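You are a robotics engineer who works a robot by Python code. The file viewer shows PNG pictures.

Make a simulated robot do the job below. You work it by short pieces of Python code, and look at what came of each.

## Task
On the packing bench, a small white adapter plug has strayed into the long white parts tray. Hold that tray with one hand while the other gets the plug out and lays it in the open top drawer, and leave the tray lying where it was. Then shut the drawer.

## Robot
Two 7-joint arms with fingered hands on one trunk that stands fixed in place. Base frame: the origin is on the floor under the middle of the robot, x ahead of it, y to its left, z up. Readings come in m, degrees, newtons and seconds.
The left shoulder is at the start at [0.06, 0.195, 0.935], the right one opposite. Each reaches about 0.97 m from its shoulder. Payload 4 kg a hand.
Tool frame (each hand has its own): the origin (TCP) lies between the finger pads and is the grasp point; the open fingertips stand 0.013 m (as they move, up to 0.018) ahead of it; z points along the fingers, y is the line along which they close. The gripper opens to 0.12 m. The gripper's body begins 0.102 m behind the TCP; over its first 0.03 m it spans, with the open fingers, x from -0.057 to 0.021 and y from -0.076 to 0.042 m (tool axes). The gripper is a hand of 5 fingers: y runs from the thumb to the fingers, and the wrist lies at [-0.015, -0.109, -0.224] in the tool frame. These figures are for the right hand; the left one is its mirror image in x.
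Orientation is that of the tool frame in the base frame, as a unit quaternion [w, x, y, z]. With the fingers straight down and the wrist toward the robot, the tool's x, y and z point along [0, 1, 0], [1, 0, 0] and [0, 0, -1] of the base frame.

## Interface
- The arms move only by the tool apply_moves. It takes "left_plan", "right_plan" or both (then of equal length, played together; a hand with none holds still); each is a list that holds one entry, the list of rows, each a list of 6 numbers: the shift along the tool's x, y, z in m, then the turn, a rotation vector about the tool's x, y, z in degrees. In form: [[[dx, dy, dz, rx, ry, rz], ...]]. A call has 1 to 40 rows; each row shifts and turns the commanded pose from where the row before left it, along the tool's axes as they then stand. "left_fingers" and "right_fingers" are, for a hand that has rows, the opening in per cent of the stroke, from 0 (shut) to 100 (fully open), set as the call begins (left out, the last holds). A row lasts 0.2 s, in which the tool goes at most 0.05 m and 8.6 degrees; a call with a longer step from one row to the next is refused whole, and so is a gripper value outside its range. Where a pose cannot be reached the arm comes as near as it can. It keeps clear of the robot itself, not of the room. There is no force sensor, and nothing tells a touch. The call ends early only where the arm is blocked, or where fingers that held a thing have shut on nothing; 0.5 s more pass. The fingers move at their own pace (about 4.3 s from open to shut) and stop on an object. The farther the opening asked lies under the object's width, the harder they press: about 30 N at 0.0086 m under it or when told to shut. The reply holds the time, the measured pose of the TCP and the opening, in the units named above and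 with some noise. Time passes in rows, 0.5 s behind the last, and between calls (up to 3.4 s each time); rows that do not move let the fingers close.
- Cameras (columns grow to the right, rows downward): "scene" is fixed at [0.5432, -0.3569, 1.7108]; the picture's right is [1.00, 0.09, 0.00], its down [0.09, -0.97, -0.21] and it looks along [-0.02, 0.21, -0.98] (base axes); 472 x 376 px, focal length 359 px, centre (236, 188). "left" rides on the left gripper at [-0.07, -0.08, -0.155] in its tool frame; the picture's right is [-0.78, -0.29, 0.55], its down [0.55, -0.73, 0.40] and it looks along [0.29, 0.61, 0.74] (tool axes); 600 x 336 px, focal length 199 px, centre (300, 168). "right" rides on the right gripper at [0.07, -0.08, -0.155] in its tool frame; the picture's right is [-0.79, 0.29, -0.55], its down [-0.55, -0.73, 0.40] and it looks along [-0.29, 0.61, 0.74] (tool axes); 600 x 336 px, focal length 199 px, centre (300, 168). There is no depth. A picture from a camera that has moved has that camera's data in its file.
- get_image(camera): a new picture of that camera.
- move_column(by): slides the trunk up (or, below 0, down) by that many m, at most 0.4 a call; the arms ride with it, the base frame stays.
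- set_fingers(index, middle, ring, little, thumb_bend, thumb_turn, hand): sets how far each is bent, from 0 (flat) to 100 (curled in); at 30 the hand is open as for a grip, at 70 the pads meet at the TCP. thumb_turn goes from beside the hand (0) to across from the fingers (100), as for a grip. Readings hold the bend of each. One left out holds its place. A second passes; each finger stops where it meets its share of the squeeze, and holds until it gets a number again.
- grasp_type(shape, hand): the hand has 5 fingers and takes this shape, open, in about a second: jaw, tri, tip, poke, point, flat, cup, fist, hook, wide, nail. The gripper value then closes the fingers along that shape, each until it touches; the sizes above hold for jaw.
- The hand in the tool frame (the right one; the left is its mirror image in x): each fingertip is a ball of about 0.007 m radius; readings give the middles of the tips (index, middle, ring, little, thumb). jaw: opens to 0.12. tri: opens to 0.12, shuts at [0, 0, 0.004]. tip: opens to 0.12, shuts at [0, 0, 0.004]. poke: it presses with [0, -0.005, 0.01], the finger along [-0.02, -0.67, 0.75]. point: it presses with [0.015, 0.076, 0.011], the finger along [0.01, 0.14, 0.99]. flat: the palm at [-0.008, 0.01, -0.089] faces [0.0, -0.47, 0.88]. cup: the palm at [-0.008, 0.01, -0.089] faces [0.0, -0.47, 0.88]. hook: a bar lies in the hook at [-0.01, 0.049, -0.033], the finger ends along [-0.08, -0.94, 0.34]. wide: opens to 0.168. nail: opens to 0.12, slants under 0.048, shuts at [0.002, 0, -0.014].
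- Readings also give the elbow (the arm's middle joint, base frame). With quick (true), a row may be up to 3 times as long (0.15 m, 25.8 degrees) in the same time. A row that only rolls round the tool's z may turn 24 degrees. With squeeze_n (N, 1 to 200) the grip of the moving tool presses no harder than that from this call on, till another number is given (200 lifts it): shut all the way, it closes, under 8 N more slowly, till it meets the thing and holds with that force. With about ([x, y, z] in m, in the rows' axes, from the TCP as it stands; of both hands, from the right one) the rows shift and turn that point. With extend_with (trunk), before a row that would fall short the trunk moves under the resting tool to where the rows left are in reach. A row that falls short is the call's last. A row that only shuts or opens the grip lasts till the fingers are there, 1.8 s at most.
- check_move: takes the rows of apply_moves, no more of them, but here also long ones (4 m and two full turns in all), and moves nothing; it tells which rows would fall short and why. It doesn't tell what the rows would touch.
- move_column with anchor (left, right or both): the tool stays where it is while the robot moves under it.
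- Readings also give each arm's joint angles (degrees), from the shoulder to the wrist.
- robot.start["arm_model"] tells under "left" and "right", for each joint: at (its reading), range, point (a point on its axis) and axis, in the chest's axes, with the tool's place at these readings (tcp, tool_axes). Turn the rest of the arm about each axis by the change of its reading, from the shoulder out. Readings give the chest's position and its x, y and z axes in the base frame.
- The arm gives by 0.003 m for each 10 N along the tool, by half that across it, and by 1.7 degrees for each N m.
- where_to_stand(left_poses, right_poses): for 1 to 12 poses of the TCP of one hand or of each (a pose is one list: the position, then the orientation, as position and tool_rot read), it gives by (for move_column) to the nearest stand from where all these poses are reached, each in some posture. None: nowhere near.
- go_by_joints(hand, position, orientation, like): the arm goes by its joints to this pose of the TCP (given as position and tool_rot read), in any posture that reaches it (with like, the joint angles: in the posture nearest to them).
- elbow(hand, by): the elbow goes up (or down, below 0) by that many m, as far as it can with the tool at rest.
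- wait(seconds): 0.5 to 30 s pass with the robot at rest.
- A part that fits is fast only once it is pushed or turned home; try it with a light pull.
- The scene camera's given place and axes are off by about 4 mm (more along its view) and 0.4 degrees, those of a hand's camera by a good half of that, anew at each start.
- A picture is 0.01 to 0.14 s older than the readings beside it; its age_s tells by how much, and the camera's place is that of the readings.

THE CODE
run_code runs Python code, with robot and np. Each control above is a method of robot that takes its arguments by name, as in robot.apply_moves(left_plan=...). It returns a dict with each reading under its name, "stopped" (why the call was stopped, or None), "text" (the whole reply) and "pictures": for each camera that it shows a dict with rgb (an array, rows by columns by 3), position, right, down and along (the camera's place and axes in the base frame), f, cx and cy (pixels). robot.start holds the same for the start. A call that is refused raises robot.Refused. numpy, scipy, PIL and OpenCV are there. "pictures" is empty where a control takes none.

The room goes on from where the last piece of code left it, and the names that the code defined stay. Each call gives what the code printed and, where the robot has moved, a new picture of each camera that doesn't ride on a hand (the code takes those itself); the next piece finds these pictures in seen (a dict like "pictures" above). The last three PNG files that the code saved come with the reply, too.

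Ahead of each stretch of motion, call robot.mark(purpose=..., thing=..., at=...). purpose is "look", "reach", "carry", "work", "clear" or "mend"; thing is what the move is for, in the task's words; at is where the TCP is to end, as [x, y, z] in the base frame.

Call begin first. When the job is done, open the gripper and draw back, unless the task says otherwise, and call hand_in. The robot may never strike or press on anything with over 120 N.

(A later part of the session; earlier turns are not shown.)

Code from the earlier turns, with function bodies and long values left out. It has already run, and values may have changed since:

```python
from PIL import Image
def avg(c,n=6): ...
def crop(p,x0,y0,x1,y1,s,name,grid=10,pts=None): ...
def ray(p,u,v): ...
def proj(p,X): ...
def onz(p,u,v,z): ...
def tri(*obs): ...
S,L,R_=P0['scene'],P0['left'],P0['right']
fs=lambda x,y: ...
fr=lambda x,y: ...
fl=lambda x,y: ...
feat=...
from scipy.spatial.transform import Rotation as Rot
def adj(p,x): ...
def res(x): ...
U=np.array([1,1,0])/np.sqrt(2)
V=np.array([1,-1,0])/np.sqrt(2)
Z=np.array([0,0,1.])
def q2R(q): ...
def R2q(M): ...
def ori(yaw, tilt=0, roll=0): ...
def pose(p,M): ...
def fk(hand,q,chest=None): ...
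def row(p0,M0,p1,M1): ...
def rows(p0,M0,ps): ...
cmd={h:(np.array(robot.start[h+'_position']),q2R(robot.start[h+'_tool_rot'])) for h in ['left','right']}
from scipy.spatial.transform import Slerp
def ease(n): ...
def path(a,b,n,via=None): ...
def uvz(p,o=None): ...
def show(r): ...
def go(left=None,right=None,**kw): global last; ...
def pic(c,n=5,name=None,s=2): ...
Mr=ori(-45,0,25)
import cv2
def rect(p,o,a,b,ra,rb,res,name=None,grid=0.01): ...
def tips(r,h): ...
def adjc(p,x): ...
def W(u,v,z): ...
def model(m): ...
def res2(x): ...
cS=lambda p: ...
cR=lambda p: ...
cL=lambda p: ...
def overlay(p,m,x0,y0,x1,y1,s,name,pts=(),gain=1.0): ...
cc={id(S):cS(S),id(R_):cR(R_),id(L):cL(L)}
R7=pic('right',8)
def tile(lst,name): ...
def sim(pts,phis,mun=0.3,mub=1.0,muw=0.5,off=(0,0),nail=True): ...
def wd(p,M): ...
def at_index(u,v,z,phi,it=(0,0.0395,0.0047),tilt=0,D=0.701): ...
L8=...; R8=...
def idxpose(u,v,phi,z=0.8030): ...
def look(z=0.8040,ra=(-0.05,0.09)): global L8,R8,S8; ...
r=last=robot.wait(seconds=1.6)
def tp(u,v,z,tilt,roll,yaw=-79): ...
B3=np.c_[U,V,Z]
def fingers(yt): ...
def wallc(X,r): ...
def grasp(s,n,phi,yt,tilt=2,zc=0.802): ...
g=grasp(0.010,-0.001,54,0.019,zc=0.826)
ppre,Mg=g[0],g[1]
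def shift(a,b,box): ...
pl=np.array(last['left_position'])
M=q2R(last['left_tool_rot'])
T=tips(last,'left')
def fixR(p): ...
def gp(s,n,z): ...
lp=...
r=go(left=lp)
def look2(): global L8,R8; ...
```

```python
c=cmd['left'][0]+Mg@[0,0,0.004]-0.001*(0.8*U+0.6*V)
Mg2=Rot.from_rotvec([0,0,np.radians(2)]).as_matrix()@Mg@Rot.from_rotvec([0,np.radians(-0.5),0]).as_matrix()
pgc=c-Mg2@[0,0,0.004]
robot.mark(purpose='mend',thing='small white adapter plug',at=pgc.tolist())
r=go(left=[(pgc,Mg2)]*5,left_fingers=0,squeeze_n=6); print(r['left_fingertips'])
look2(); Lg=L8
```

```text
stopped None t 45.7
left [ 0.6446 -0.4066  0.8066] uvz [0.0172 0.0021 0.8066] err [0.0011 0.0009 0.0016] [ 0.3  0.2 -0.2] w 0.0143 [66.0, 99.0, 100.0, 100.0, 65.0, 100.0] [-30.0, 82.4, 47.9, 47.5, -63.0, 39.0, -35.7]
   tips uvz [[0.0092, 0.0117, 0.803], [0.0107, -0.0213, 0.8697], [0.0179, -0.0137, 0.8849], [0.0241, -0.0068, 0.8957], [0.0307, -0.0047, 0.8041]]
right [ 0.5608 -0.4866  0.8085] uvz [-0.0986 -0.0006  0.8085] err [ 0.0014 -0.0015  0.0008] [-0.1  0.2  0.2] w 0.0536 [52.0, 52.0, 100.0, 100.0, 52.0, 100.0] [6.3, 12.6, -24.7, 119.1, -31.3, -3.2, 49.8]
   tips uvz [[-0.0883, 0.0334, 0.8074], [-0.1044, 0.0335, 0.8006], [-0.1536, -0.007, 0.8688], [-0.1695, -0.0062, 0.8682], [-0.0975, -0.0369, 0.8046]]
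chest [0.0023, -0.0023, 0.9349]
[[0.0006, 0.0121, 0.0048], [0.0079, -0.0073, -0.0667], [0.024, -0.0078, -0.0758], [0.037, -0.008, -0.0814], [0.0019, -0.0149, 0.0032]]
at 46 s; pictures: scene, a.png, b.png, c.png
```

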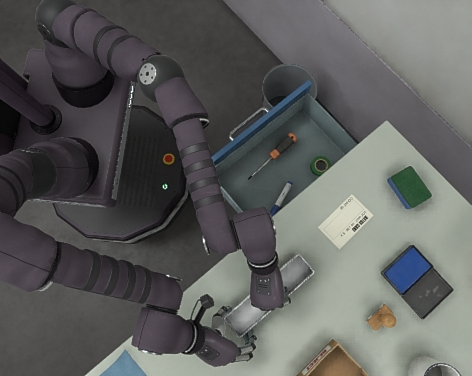

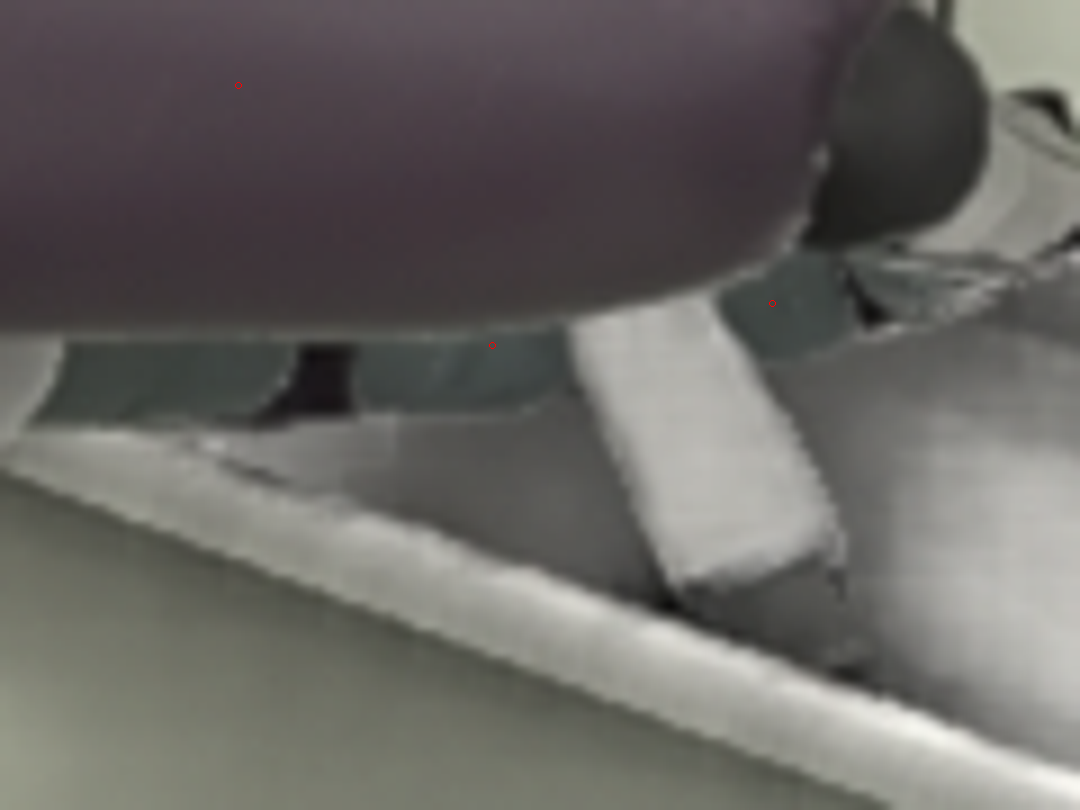

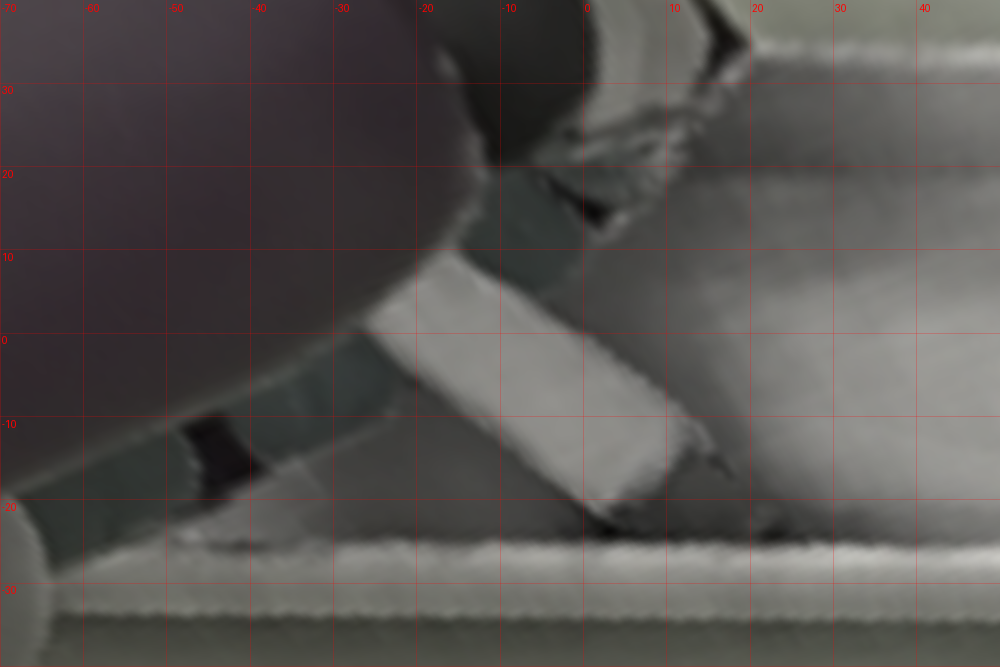

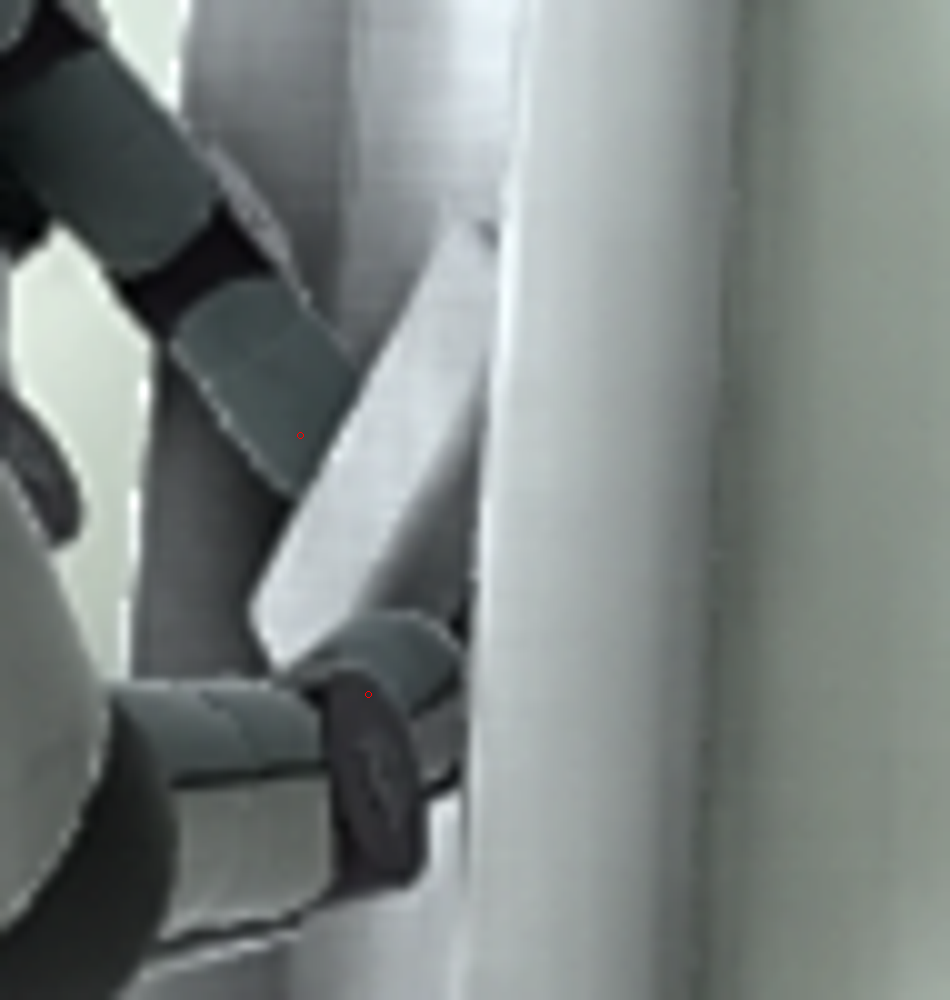

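```python
pup=pgc+0.040*Z+0.001*V
robot.mark(purpose='carry',thing='small white adapter plug',at=pup.tolist())
r=go(left=path(cmd['left'],(pup,Mg2),6,via=[pgc+0.02*Z+0.0025*V])); print(r['left_fingertips']); rd10=r
R8=pic('right',6);L8=pic('left',5); T=tips(last,'left'); Lu,Ru=L8,R8
overlay(fixR(R8),None,100,110,230,215,8,'a.png',T,1.3)
tile([(Lg,(275,170,345,250),10,1.6),(L8,(275,170,345,250),10,1.6)],'c.png')
```

```text
stopped None t 47.4
left [ 0.6458 -0.4066  0.8429] uvz [0.018  0.0029 0.8429] err [ 0.0019  0.0007 -0.0021] [ 0.2  0.  -0.1] w 0.0134 [66.0, 97.0, 99.0, 100.0, 65.0, 100.0] [-31.9, 81.4, 50.4, 43.1, -61.2, 43.8, -38.5]
   tips uvz [[0.0083, 0.013, 0.839], [0.0125, -0.019, 0.9033], [0.0204, -0.0124, 0.9179], [0.0266, -0.0052, 0.9312], [0.0319, -0.0045, 0.8395]]
right [ 0.5609 -0.4865  0.8084] uvz [-0.0985 -0.0006  0.8084] err [ 0.0015 -0.0015  0.0007] [-0.   0.1 -0. ] w 0.0536 [52.0, 52.0, 100.0, 100.0, 52.0, 100.0] [6.4, 12.5, -24.5, 119.1, -31.4, -3.2, 49.8]
   tips uvz [[-0.088, 0.0334, 0.8073], [-0.1041, 0.0336, 0.8005], [-0.1533, -0.0068, 0.8688], [-0.1693, -0.0059, 0.8682], [-0.096, -0.0377, 0.8051]]
chest [0.0025, -0.0024, 0.9349]
[[-0.0002, 0.0138, 0.0047], [0.0081, -0.0072, -0.0636], [0.0236, -0.0089, -0.0723], [0.038, -0.0089, -0.0801], [0.0012, -0.0156, 0.0038]]
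at 47 s; pictures: scene, a.png, c.png
```

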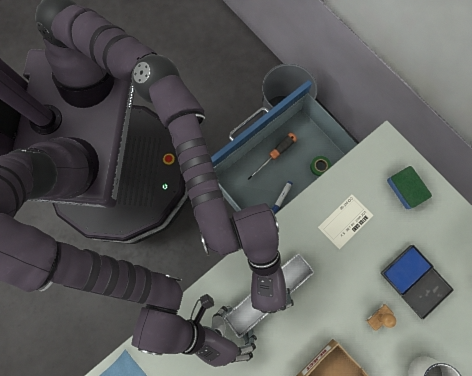

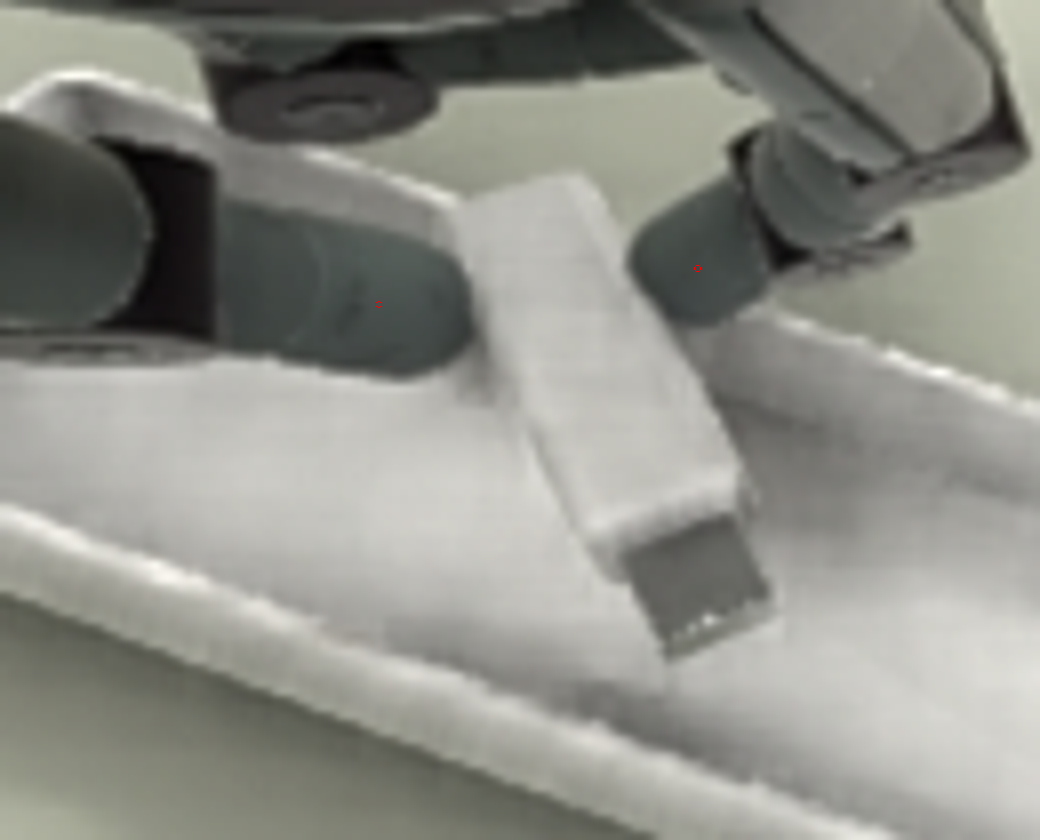

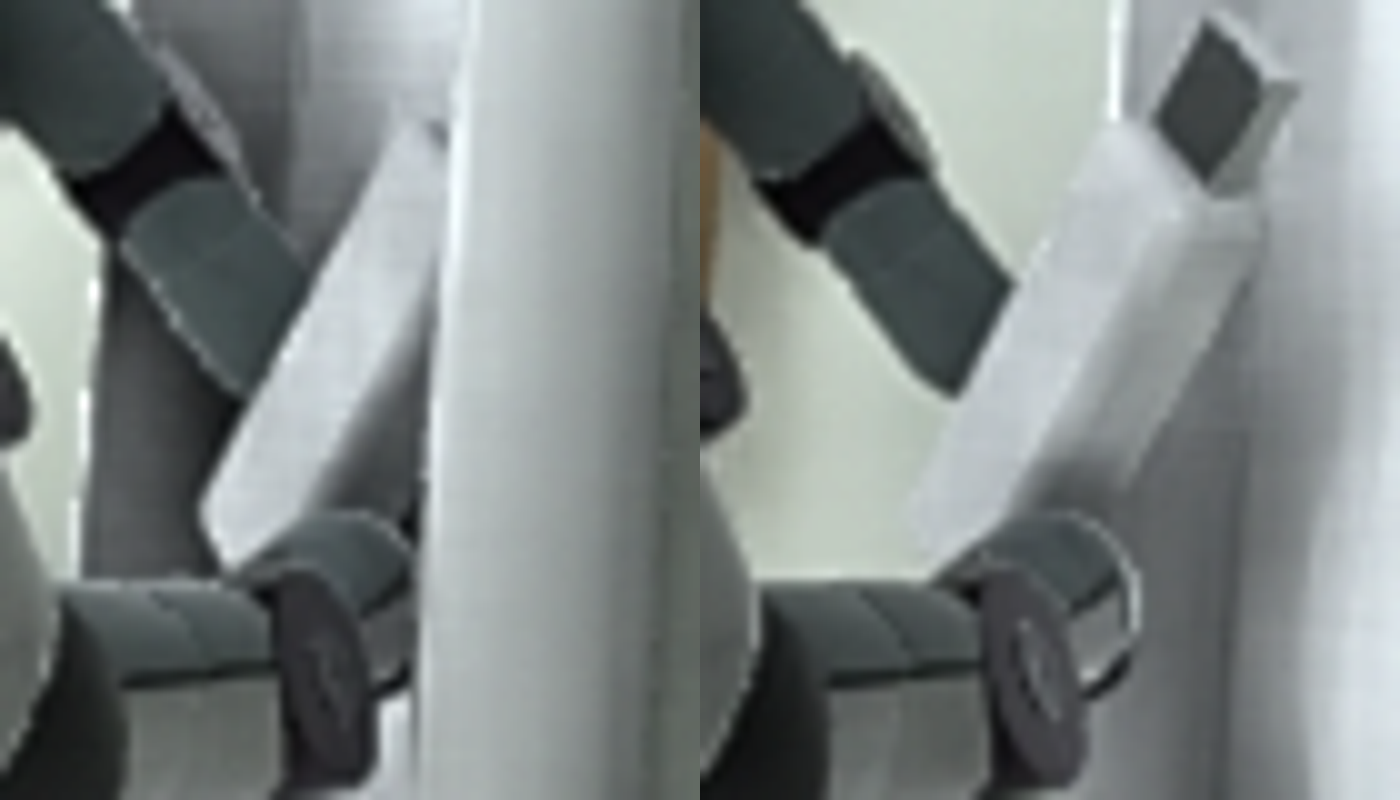

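```python
Md=ori(-46,1.5,10)
pd_pre=W(0.195,-0.227,0.668)
lp=path(cmd['left'],(pd_pre,Md),20,via=[W(0.09,-0.11,0.885),W(0.195,-0.245,0.90),W(0.195,-0.227,0.80)])
sl=Slerp([0,1],Rot.from_matrix([cmd['left'][1],Md])); e=np.r_[0,np.clip(ease(12),0,1),np.ones(7)]
lp=[(p,sl(s).as_matrix()) for (p,_),s in zip(lp,e)]
for p,M in lp: print(uvz(p),'cam',uvz(p+M@[-0.07,-0.08,-0.155]),'PIP',uvz(p+M@[0,0.05,-0.035]))
ck=robot.check_move(left_plan=[rows(*cmd['left'],lp+[(pd_pre-0.04*Z,Md)])])['text'];print(ck)
if ck.startswith('every'):
    robot.mark(purpose='carry',thing='small white adapter plug',at=pd_pre.tolist())
    r=go(left=lp); print(r['left_elbow']); rd11=r
    P11={c:pic(c,6,c+'.png') for c in ['left','right']}
```

```text
[ 0.0228 -0.0078  0.8485] cam [ 0.0082 -0.1625  0.9542] PIP [-0.0252  0.0102  0.8817]
[ 0.0323 -0.022   0.853 ] cam [ 0.0132 -0.1754  0.9599] PIP [-0.0146 -0.002   0.8866]
[ 0.0445 -0.0397  0.8582] cam [ 0.0185 -0.1909  0.9667] PIP [-0.0007 -0.0169  0.8923]
[ 0.059  -0.0604  0.8633] cam [ 0.0245 -0.2082  0.9742] PIP [ 0.0163 -0.034   0.8981]
[ 0.0753 -0.0832  0.8677] cam [ 0.0313 -0.2263  0.9814] PIP [ 0.0359 -0.0529  0.9031]
[ 0.0927 -0.107   0.8705] cam [ 0.0389 -0.2439  0.9876] PIP [ 0.0572 -0.0728  0.9065]
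[ 0.1104 -0.1307  0.8711] cam [ 0.0472 -0.2602  0.9918] PIP [ 0.0795 -0.0927  0.9075]
[ 0.1277 -0.1531  0.8687] cam [ 0.0558 -0.2742  0.9932] PIP [ 0.1015 -0.1118  0.9053]
[ 0.1436 -0.1731  0.8629] cam [ 0.0643 -0.2855  0.9911] PIP [ 0.1223 -0.1291  0.8995]
[ 0.1576 -0.1902  0.8533] cam [ 0.0724 -0.2939  0.9849] PIP [ 0.141  -0.1441  0.8897]
[ 0.1692 -0.2037  0.84  ] cam [ 0.0796 -0.2996  0.9745] PIP [ 0.1568 -0.1562  0.8762]
[ 0.1784 -0.2138  0.8232] cam [ 0.0858 -0.3033  0.96  ] PIP [ 0.1693 -0.1653  0.8591]
[ 0.1851 -0.2206  0.8035] cam [ 0.0907 -0.3059  0.9418] PIP [ 0.1782 -0.1716  0.8392]
[ 0.1897 -0.2247  0.7817] cam [ 0.0953 -0.31    0.9201] PIP [ 0.1827 -0.1757  0.8175]
[ 0.1925 -0.2267  0.7589] cam [ 0.0981 -0.312   0.8973] PIP [ 0.1855 -0.1777  0.7947]
[ 0.194  -0.2274  0.7362] cam [ 0.0996 -0.3127  0.8746] PIP [ 0.1871 -0.1784  0.772 ]
[ 0.1947 -0.2274  0.7147] cam [ 0.1003 -0.3127  0.853 ] PIP [ 0.1878 -0.1784  0.7505]
[ 0.1949 -0.2272  0.6955] cam [ 0.1006 -0.3125  0.8338] PIP [ 0.188  -0.1782  0.7313]
[ 0.195  -0.227   0.6796] cam [ 0.1006 -0.3124  0.818 ] PIP [ 0.1881 -0.1781  0.7154]
[ 0.195 -0.227  0.668] cam [ 0.1006 -0.3123  0.8063] PIP [ 0.1881 -0.178   0.7038]
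every row is in reach
left fingertips at the last pose, as now bent (base frame): [[0.619, -0.127, 0.622], [0.6, -0.115, 0.691], [0.61, -0.104, 0.703], [0.618, -0.094, 0.712], [0.599, -0.106, 0.624]]
stopped None t 51.9
left [ 0.6081 -0.118   0.6674] uvz [ 0.1954 -0.2278  0.6674] err [ 0.0004 -0.0008 -0.0006] [ 0.2 -0.   0. ] w 0.0135 [66.0, 97.0, 99.0, 100.0, 65.0, 100.0] [-8.8, 55.5, 14.4, 108.2, -135.1, 22.0, 91.3]
   tips uvz [[0.196, -0.2153, 0.6629], [0.1925, -0.2366, 0.7313], [0.207, -0.2387, 0.744], [0.2178, -0.2376, 0.7521], [0.1994, -0.2436, 0.6641]]
right [ 0.561  -0.4864  0.8085] uvz [-0.0984 -0.0006  0.8085] err [ 0.0016 -0.0015  0.0008] [-0.   0.1 -0. ] w 0.0536 [52.0, 52.0, 100.0, 100.0, 52.0, 100.0] [6.6, 12.6, -24.5, 119.1, -31.4, -3.4, 49.8]
   tips uvz [[-0.0879, 0.0334, 0.8074], [-0.104, 0.0336, 0.8006], [-0.1532, -0.0068, 0.8689], [-0.1691, -0.0059, 0.8683], [-0.0974, -0.0361, 0.8045]]
chest [0.001, -0.0017, 0.9342]
[0.3668, 0.1986, 1.1148]
at 52 s; pictures: scene, left.png, right.png
```

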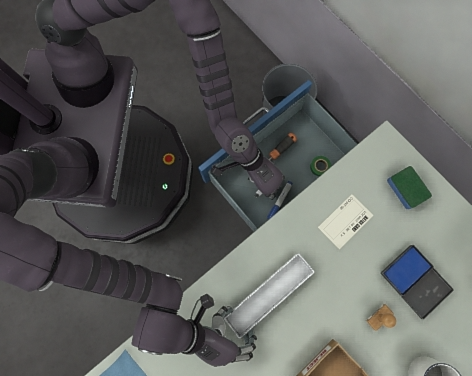

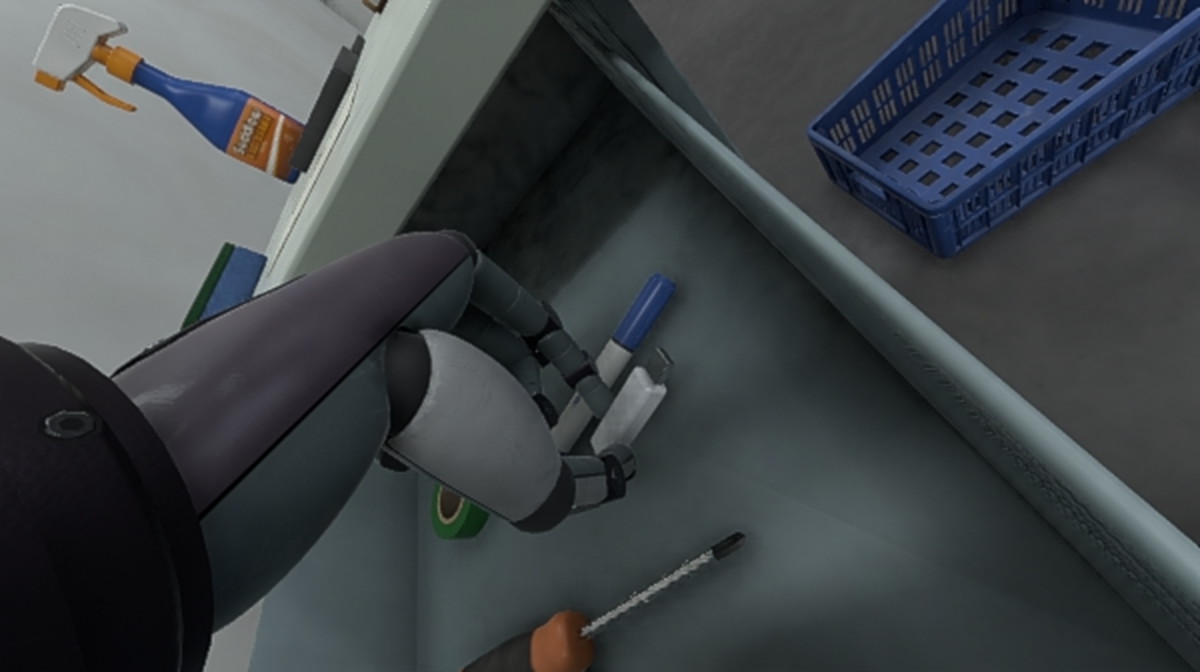

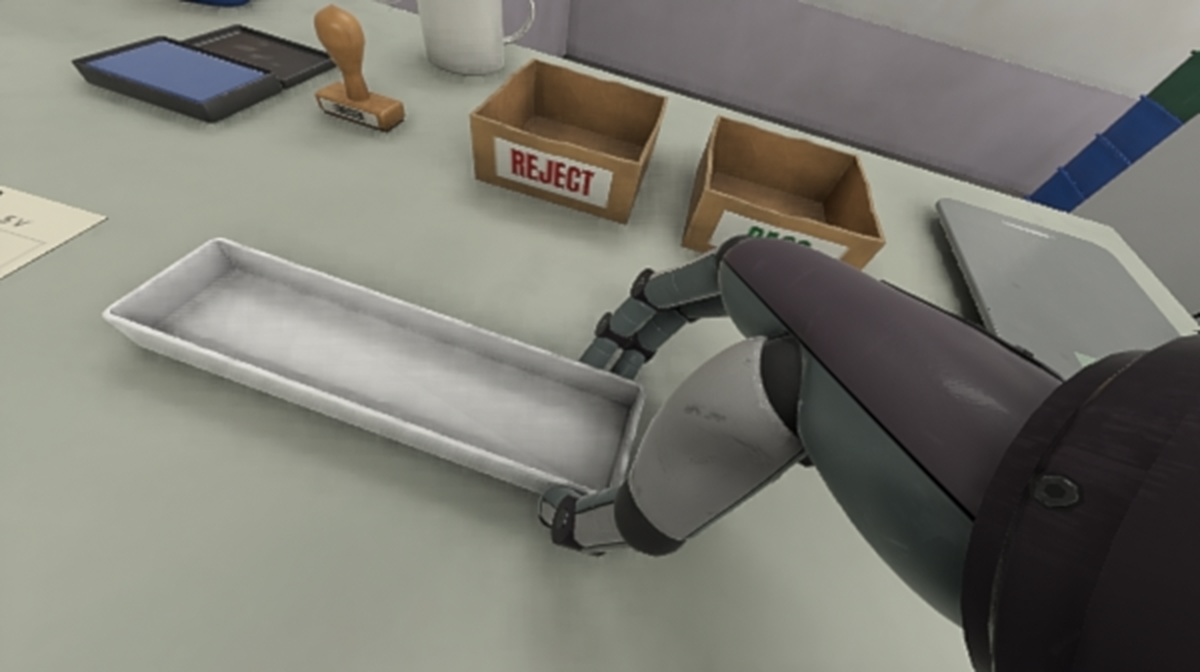

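```python
L11=P11['left']; Lb=dict(L11); Lb['rgb']=np.clip(L11['rgb']*1.7,0,255).astype(np.uint8)
crop(Lb,270,125,390,325,6,'a.png')
Rb=dict(R_); Rb['rgb']=np.clip(R_['rgb']*2.0,0,255).astype(np.uint8)
crop(Rb,170,150,230,215,14,'b.png')
Lb=dict(P11['left']); 
Lz=dict(Lu); Lz['rgb']=np.clip(Lu['rgb']*1.6,0,255).astype(np.uint8)
crop(Lz,460,180,600,336,6,'c.png')
```

```text
at 52 s; pictures: a.png, b.png, c.png
```

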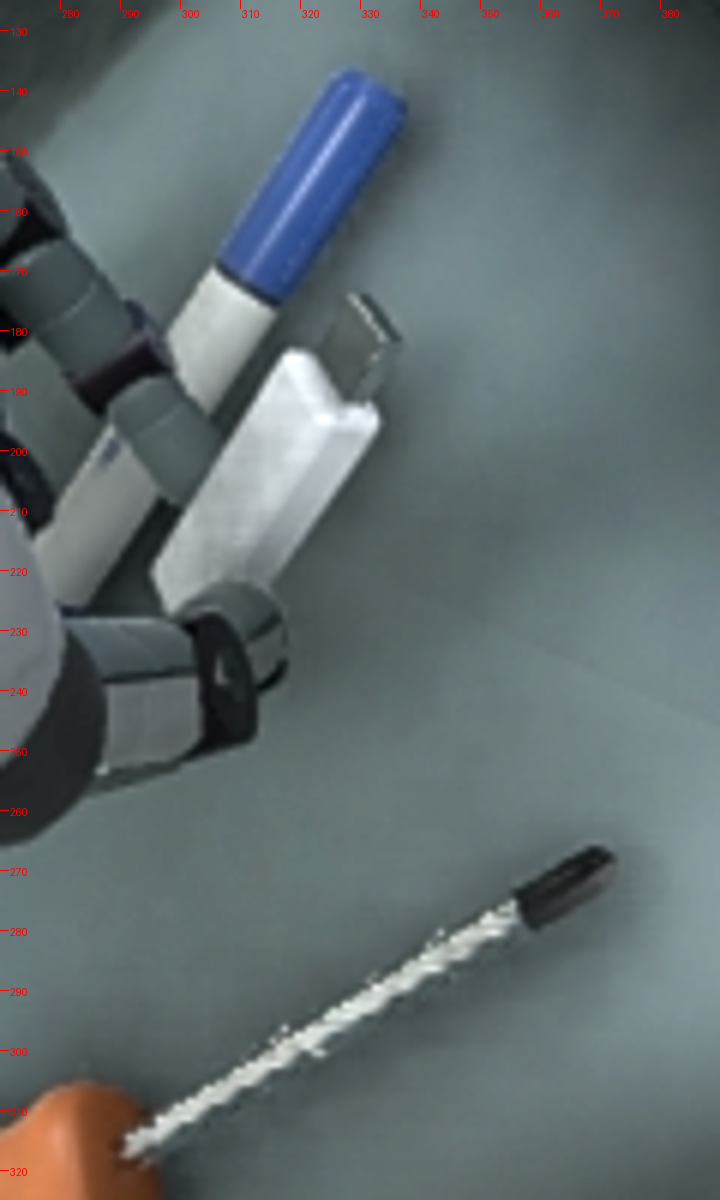

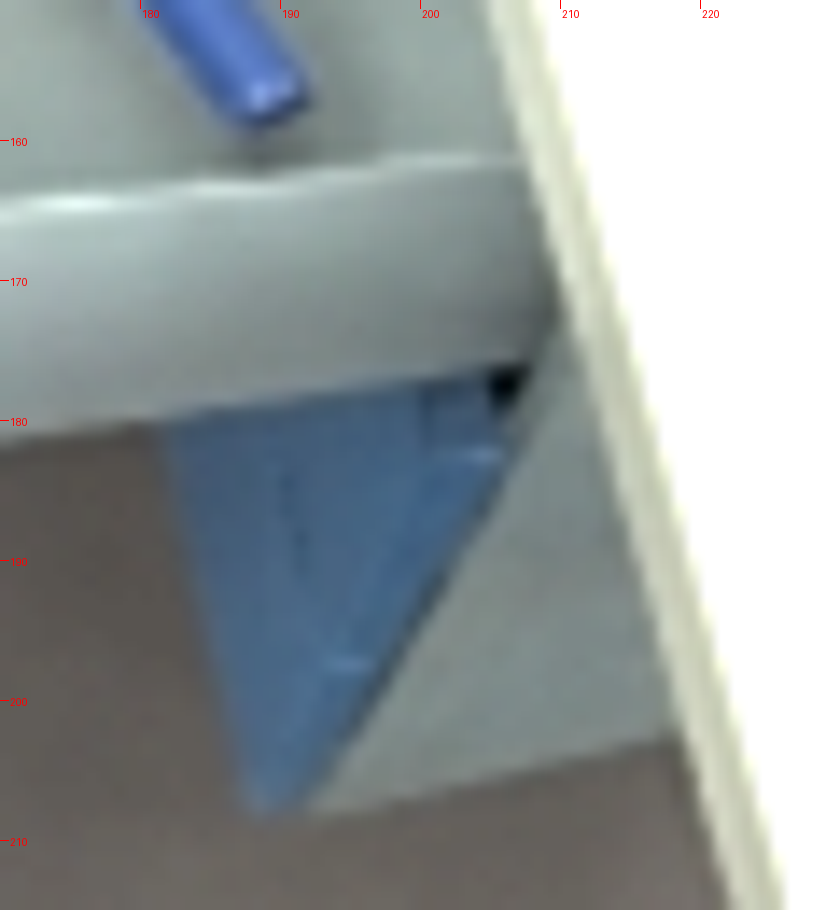

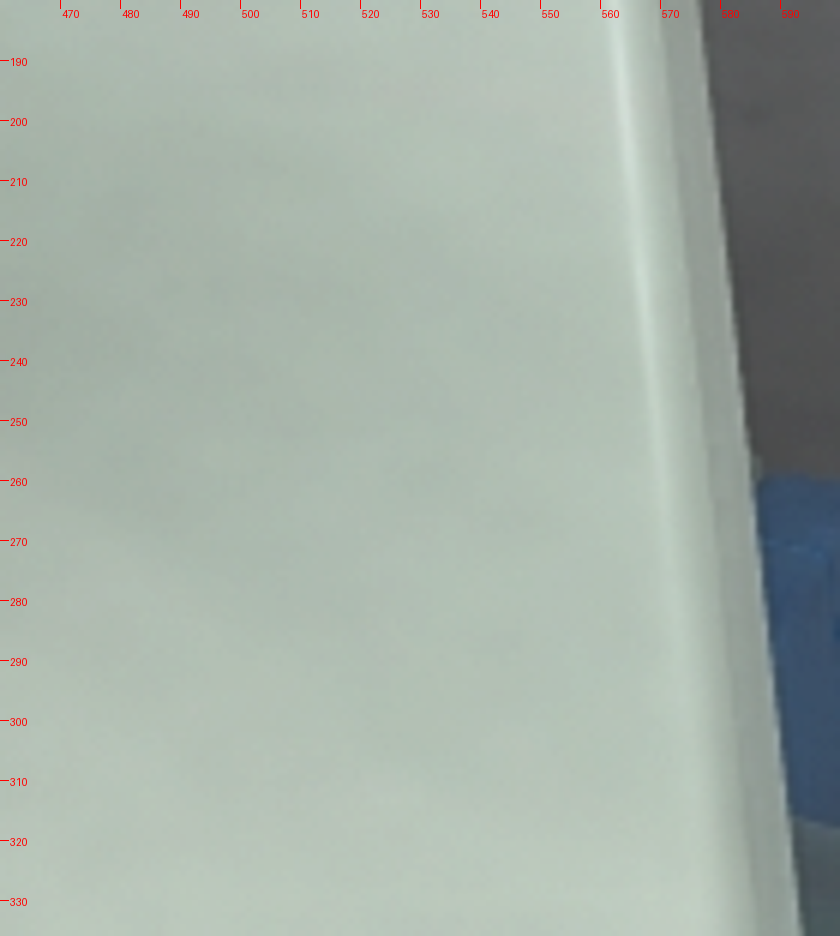

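```python
q=cL(L11)
X,e=tri((q,311,172.5),(cL(L),285+780/4,125+285/4),(cR(R_),15+826/5,723/5),(cS(S),190+521/6,70+815/6)); print('pen joint',uvz(X),e,'cap dia',13.2/199*((X-q['position'])@q['along']))
X,e=tri((q,371.8,267.3),*[(cc[id(p)],a,b) for p,a,b in feat['screwdriver tip']]); print('sd tip',uvz(X),e)
def onu(p,a,b,u):
    o,d=ray(p,a,b); return o+d*((W(u,0,0)-o)@U)/(d@U)
for k,a in [('2nd top outer',(201,182.6)),('2nd top inner',(206,182.3)),('3rd outer',(192.8,197.6)),('3rd inner',(196.8,197.3)),('bottom outer',(187.6,208.3)),('bottom inner',(191,208))]:
    print(k,uvz(onu(cR(R_),*a,0.0712)))
```

```text
pen joint [ 0.1906 -0.1638  0.6292] [0.0008, 0.0008, 0.0007, 0.0001] cap dia 0.016429884335935584
sd tip [ 0.178  -0.2838  0.6241] [0.0006, 0.0008, 0.0006, 0.0004]
2nd top outer [ 0.0712 -0.1291  0.6083]
2nd top inner [ 0.0712 -0.1141  0.6032]
3rd outer [ 0.0712 -0.1308  0.4555]
3rd inner [ 0.0712 -0.1167  0.4481]
bottom outer [ 0.0712 -0.1298  0.3032]
bottom inner [ 0.0712 -0.116   0.2938]
at 52 s; pictures: none, as the robot has not moved
```

```python
pd=pd_pre-0.0305*Z
robot.mark(purpose='carry',thing='small white adapter plug',at=pd.tolist())
r=go(left=path(cmd['left'],(pd,Md),6)); print(r['left_fingertips'])
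La=pic('left',5)
tile([(L11,(275,165,350,250),9,1.7),(La,(275,165,350,250),9,1.7)],'c.png')
```

```text
stopped None t 53.6
left [ 0.6092 -0.1175  0.6364] uvz [ 0.1966 -0.2274  0.6364] err [ 0.0016 -0.0004 -0.0011] [ 0.1 -0.1  0. ] w 0.0135 [66.0, 97.0, 99.0, 100.0, 65.0, 100.0] [-5.7, 60.1, 16.1, 106.4, -139.8, 24.3, 92.6]
   tips uvz [[0.1971, -0.2149, 0.632], [0.1937, -0.2362, 0.7002], [0.2082, -0.2384, 0.713], [0.219, -0.2373, 0.7211], [0.2005, -0.2432, 0.6331]]
right [ 0.5609 -0.4864  0.8085] uvz [-0.0984 -0.0007  0.8085] err [ 0.0016 -0.0016  0.0008] [-0.   0.1 -0. ] w 0.0536 [52.0, 52.0, 100.0, 100.0, 52.0, 100.0] [6.6, 12.6, -24.5, 119.1, -31.4, -3.4, 49.8]
   tips uvz [[-0.0879, 0.0333, 0.8074], [-0.1041, 0.0335, 0.8006], [-0.1533, -0.0069, 0.8689], [-0.1692, -0.006, 0.8683], [-0.0975, -0.0362, 0.8045]]
chest [0.001, -0.0016, 0.9343]
[[-0.0001, 0.0124, 0.0048], [0.0081, -0.0072, -0.0636], [0.0245, -0.0093, -0.0737], [0.0366, -0.0082, -0.0798], [0.0031, -0.0159, 0.0035]]
at 54 s; pictures: scene, c.png
```

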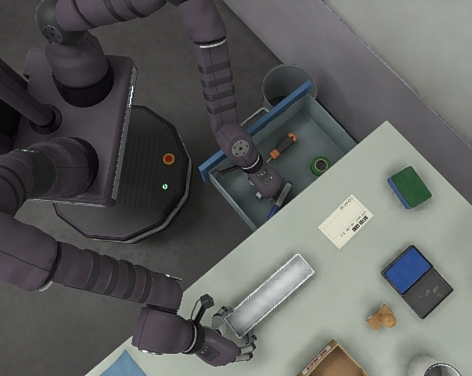

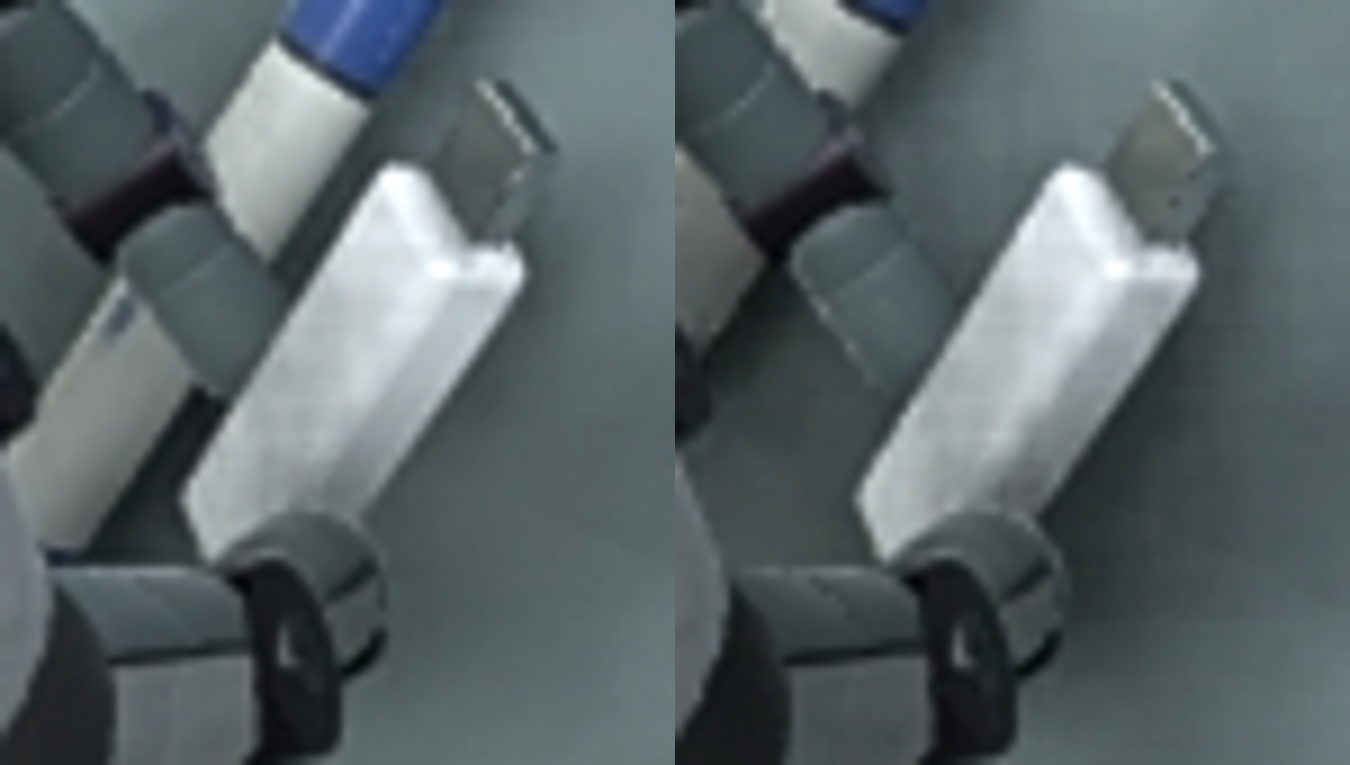

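```python
pd=pd-0.0025*Z
robot.mark(purpose='carry',thing='small white adapter plug',at=pd.tolist())
r=go(left=[(pd,Md)])
La=pic('left',5)
robot.mark(purpose='clear',thing='small white adapter plug',at=pd.tolist())
r=go(left=[(pd,Md)],left_fingers=25)
Lc=pic('left',5)
tile([(La,(275,165,350,250),9,1.7),(Lc,(275,165,350,250),9,1.7)],'c.png')
```

```text
stopped None t 54.2
left [ 0.6097 -0.1178  0.6347] uvz [ 0.1967 -0.2268  0.6347] err [ 0.0017  0.0002 -0.0003] [ 0.1 -0.1  0. ] w 0.0136 [66.0, 97.0, 99.0, 100.0, 65.0, 100.0] [-5.6, 60.4, 16.2, 106.2, -140.0, 24.3, 92.5]
   tips uvz [[0.1972, -0.2143, 0.6303], [0.1939, -0.2357, 0.6985], [0.2083, -0.2378, 0.7113], [0.2192, -0.2368, 0.7194], [0.2007, -0.2426, 0.6314]]
right [ 0.5609 -0.4863  0.8085] uvz [-0.0984 -0.0008  0.8085] err [ 0.0016 -0.0017  0.0008] [-0.   0.1 -0. ] w 0.0535 [52.0, 52.0, 100.0, 100.0, 52.0, 100.0] [6.6, 12.6, -24.4, 119.1, -31.4, -3.4, 49.8]
   tips uvz [[-0.0879, 0.0332, 0.8074], [-0.104, 0.0334, 0.8006], [-0.1532, -0.007, 0.8689], [-0.1691, -0.0061, 0.8683], [-0.0974, -0.0363, 0.8045]]
chest [0.001, -0.0016, 0.9343]
stopped None t 55.4
left [ 0.6098 -0.1177  0.6344] uvz [ 0.1969 -0.2268  0.6344] err [ 0.0019  0.0002 -0.0006] [ 0.1 -0.1  0. ] w 0.0303 [60.0, 93.0, 95.0, 96.0, 59.0, 100.0] [-5.6, 60.5, 16.2, 106.2, -140.0, 24.3, 92.6]
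   tips uvz [[0.1976, -0.2042, 0.6298], [0.1957, -0.2343, 0.691], [0.2092, -0.2396, 0.7029], [0.2205, -0.2388, 0.7131], [0.1984, -0.2496, 0.6295]]
right [ 0.5609 -0.4863  0.8085] uvz [-0.0984 -0.0008  0.8085] err [ 0.0016 -0.0017  0.0008] [-0.   0.1 -0. ] w 0.0535 [52.0, 52.0, 100.0, 100.0, 52.0, 100.0] [6.6, 12.6, -24.4, 119.1, -31.4, -3.4, 49.8]
   tips uvz [[-0.0879, 0.0332, 0.8074], [-0.104, 0.0334, 0.8006], [-0.1532, -0.007, 0.8689], [-0.1691, -0.0061, 0.8683], [-0.0974, -0.0363, 0.8045]]
chest [0.001, -0.0016, 0.9343]
at 55 s; pictures: scene, c.png
```

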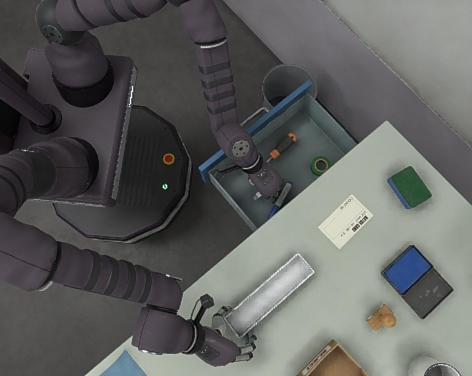

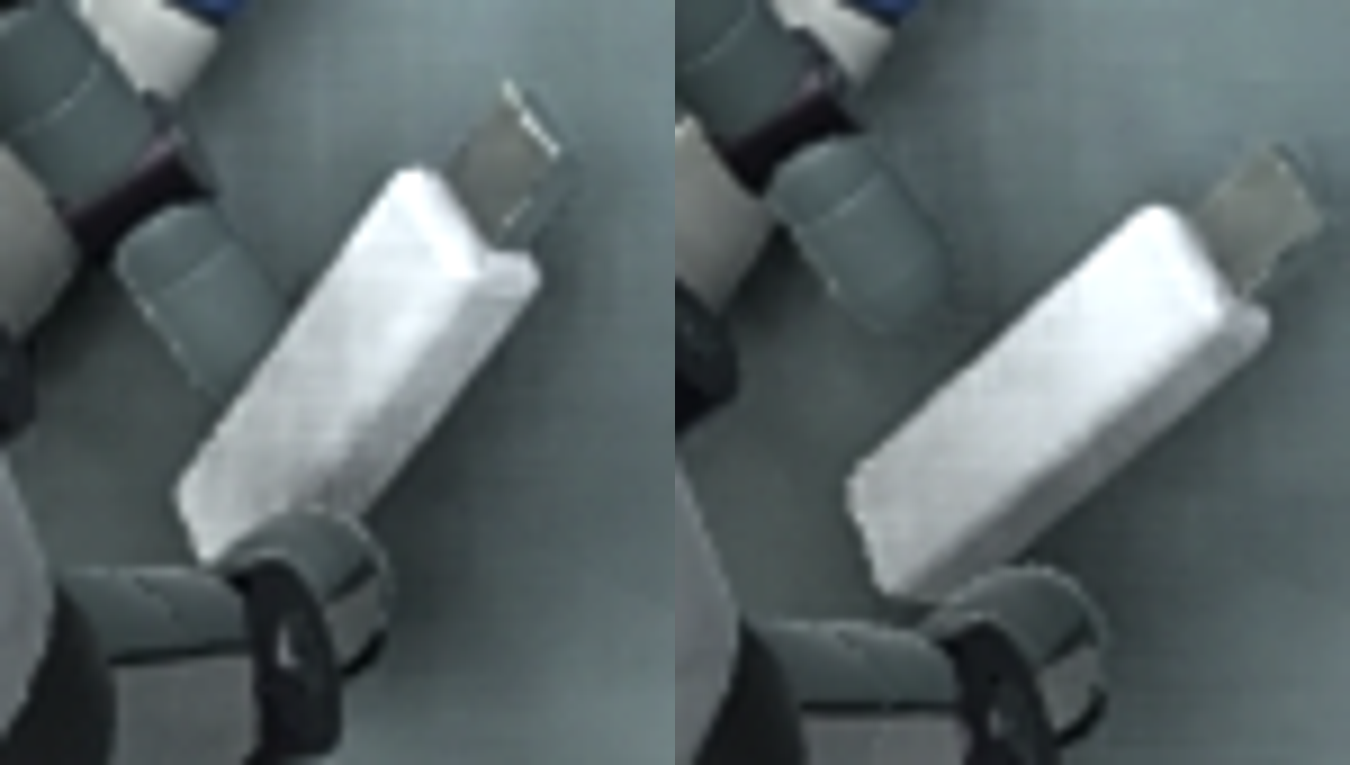

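```python
for yaw,tilt,roll,uu in [(-50,0,0,0.28),(-53,0,-8,0.29),(-58,0,-12,0.29),(-50,-5,-8,0.29)]:
    Mp=ori(yaw,tilt,roll); kn=np.array([0.005,0.047,-0.066])
    ps=W(uu,-0.437,0.694)-Mp@kn; pe=W(uu,-0.170,0.694)-Mp@kn
    wp=[(W(0.2,-0.235,0.78),Md),(W(0.25,-0.37,0.80),Mp),(ps+0.15*Z,Mp),(ps,Mp),(pe,Mp)]
    print(yaw,tilt,roll,[round(wd(*a),3) for a in wp],robot.check_move(left_plan=[rows(*cmd['left'],wp)])['text'].split('\nleft fingertips')[0])
```

```text
-50 0 0 [0.511, 0.443, 0.373, 0.376, 0.585] every row is in reach
-53 0 -8 [0.511, 0.467, 0.405, 0.409, 0.609] every row is in reach
-58 0 -12 [0.511, 0.488, 0.428, 0.433, 0.628] every row is in reach
-50 -5 -8 [0.511, 0.478, 0.408, 0.407, 0.612] every row is in reach
at 55 s; pictures: scene
```

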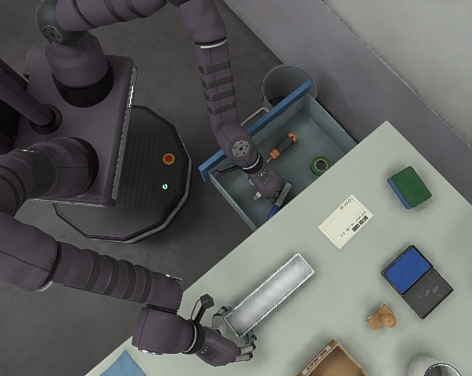

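```python
from scipy.interpolate import CubicSpline, PchipInterpolator
def spl(pts,n):
    pts=np.array(pts); d=np.r_[0,np.cumsum(np.linalg.norm(np.diff(pts,axis=0),axis=1))]
    return PchipInterpolator(d/d[-1],pts@B3)(np.clip(ease(n),0,1))@B3.T
Mp=ori(-52,0,-8); kn=np.array([0.0,0.050,-0.060])
ps=W(0.278,-0.437,0.694)-Mp@kn; a=uvz(ps); print(a)
n=20
pp=spl([cmd['left'][0],W(0.198,-0.232,0.70),W(0.213,-0.275,0.775),W(0.24,-0.36,0.802),W(0.268,-0.44,0.78),W(a[0]-0.003,a[1]+0.006,0.71),ps],n)
sl=Slerp([0,1],Rot.from_matrix([Md,Mp])); e=np.r_[np.zeros(4),np.clip(ease(13),0,1),np.ones(3)]
lp=[(p,sl(s).as_matrix()) for p,s in zip(pp,e)]
sph=[([0,0.024,0.005],.01),([0,-0.024,0.004],.01),([0,0.036,-0.012],.008),([0,0.045,-0.04],.009),([0,-0.042,-0.055],.012),([0,0.04,-0.085],.012),([0.045,0.02,-0.06],.012),([0,-0.045,-0.11],.03),([0.015,-0.067,-0.168],.045),([0.015,-0.109,-0.224],.065),([-0.073,-0.086,-0.162],.022)]
def boxd(x,lo,hi): return np.linalg.norm(np.maximum(0,np.maximum(np.array(lo)-x,x-np.array(hi))))
boxes={'front':([0.07,-0.3775,0.6],[0.487,-0.355,0.753]),'bench':([-1,-0.14,0.755],[0.55,1,0.791]),'handle':([0.2,-0.418,0.688],[0.355,-0.37,0.70]),'side':([0.085,-0.36,0.61],[0.092,0,0.724])}
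cl={k:round(min(boxd(uvz(p+M@np.array(c)),*b)-rr for p,M in lp for c,rr in sph),3) for k,b in boxes.items()}; print(cl)
p0=cmd['right'][0]; prb=W(-0.135,-0.115,0.93)
rp=[cmd['right']]*5+path(cmd['right'],(prb,Mr),11,via=[p0+0.06*Z,p0+0.12*Z-0.02*V]); rp+=[rp[-1]]*(n-len(rp))
ck=robot.check_move(left_plan=[rows(*cmd['left'],lp)],right_plan=[rows(*cmd['right'],rp)])['text'];print(ck)
if ck.startswith('every') and min(cl.values())>0.012:
    robot.mark(purpose='reach',thing='top drawer',at=ps.tolist())
    r=go(left=lp,right=rp,right_fingers=100); print(r['left_elbow'])
    P12={c:pic(c,6,c+'.png') for c in ['left','right']}
    S12=pic('scene',6,'scene.png',3)
```

```text
[ 0.2758 -0.4876  0.6346]
{'front': np.float64(0.027), 'bench': np.float64(0.039), 'handle': np.float64(0.014), 'side': np.float64(0.045)}
every row is in reach
left fingertips at the last pose, as now bent (base frame): [[0.495, 0.105, 0.628], [0.49, 0.138, 0.689], [0.501, 0.152, 0.695], [0.512, 0.161, 0.701], [0.467, 0.141, 0.629]]
right fingertips at the last pose, as now bent (base frame): [[0.484, -0.447, 0.93], [0.472, -0.458, 0.922], [0.409, -0.465, 0.991], [0.399, -0.475, 0.99], [0.428, -0.403, 0.927]]
stopped None t 60.5
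left [0.4815 0.1237 0.6335] uvz [ 0.2768 -0.4883  0.6335] err [ 0.001  -0.0006 -0.0011] [0.1 0.  0.2] w 0.0306 [60.0, 93.0, 95.0, 96.0, 59.0, 100.0] [-5.7, 36.0, -14.9, 134.8, -76.8, -24.7, 21.1]
   tips uvz [[0.2735, -0.466, 0.6282], [0.2935, -0.4943, 0.6877], [0.3103, -0.4938, 0.6945], [0.3243, -0.4926, 0.7015], [0.2795, -0.511, 0.629]]
right [ 0.4535 -0.4303  0.9296] uvz [-0.1347 -0.1163  0.9296] err [ 0.0003 -0.0013 -0.0004] [-0.   0.1 -0. ] w 0.1124 [30.0, 30.0, 95.0, 96.0, 34.0, 100.0] [8.5, -19.2, -12.6, 135.4, -47.5, 16.3, 63.6]
   tips uvz [[-0.1251, -0.0491, 0.9287], [-0.1413, -0.0494, 0.9224], [-0.1844, -0.1261, 0.9792], [-0.1999, -0.1262, 0.9808], [-0.1342, -0.1836, 0.928]]
chest [0.0008, 0.0002, 0.9341]
[0.2958, 0.2723, 1.1862]
at 71 s; pictures: scene, left.png, right.png, scene.png
```

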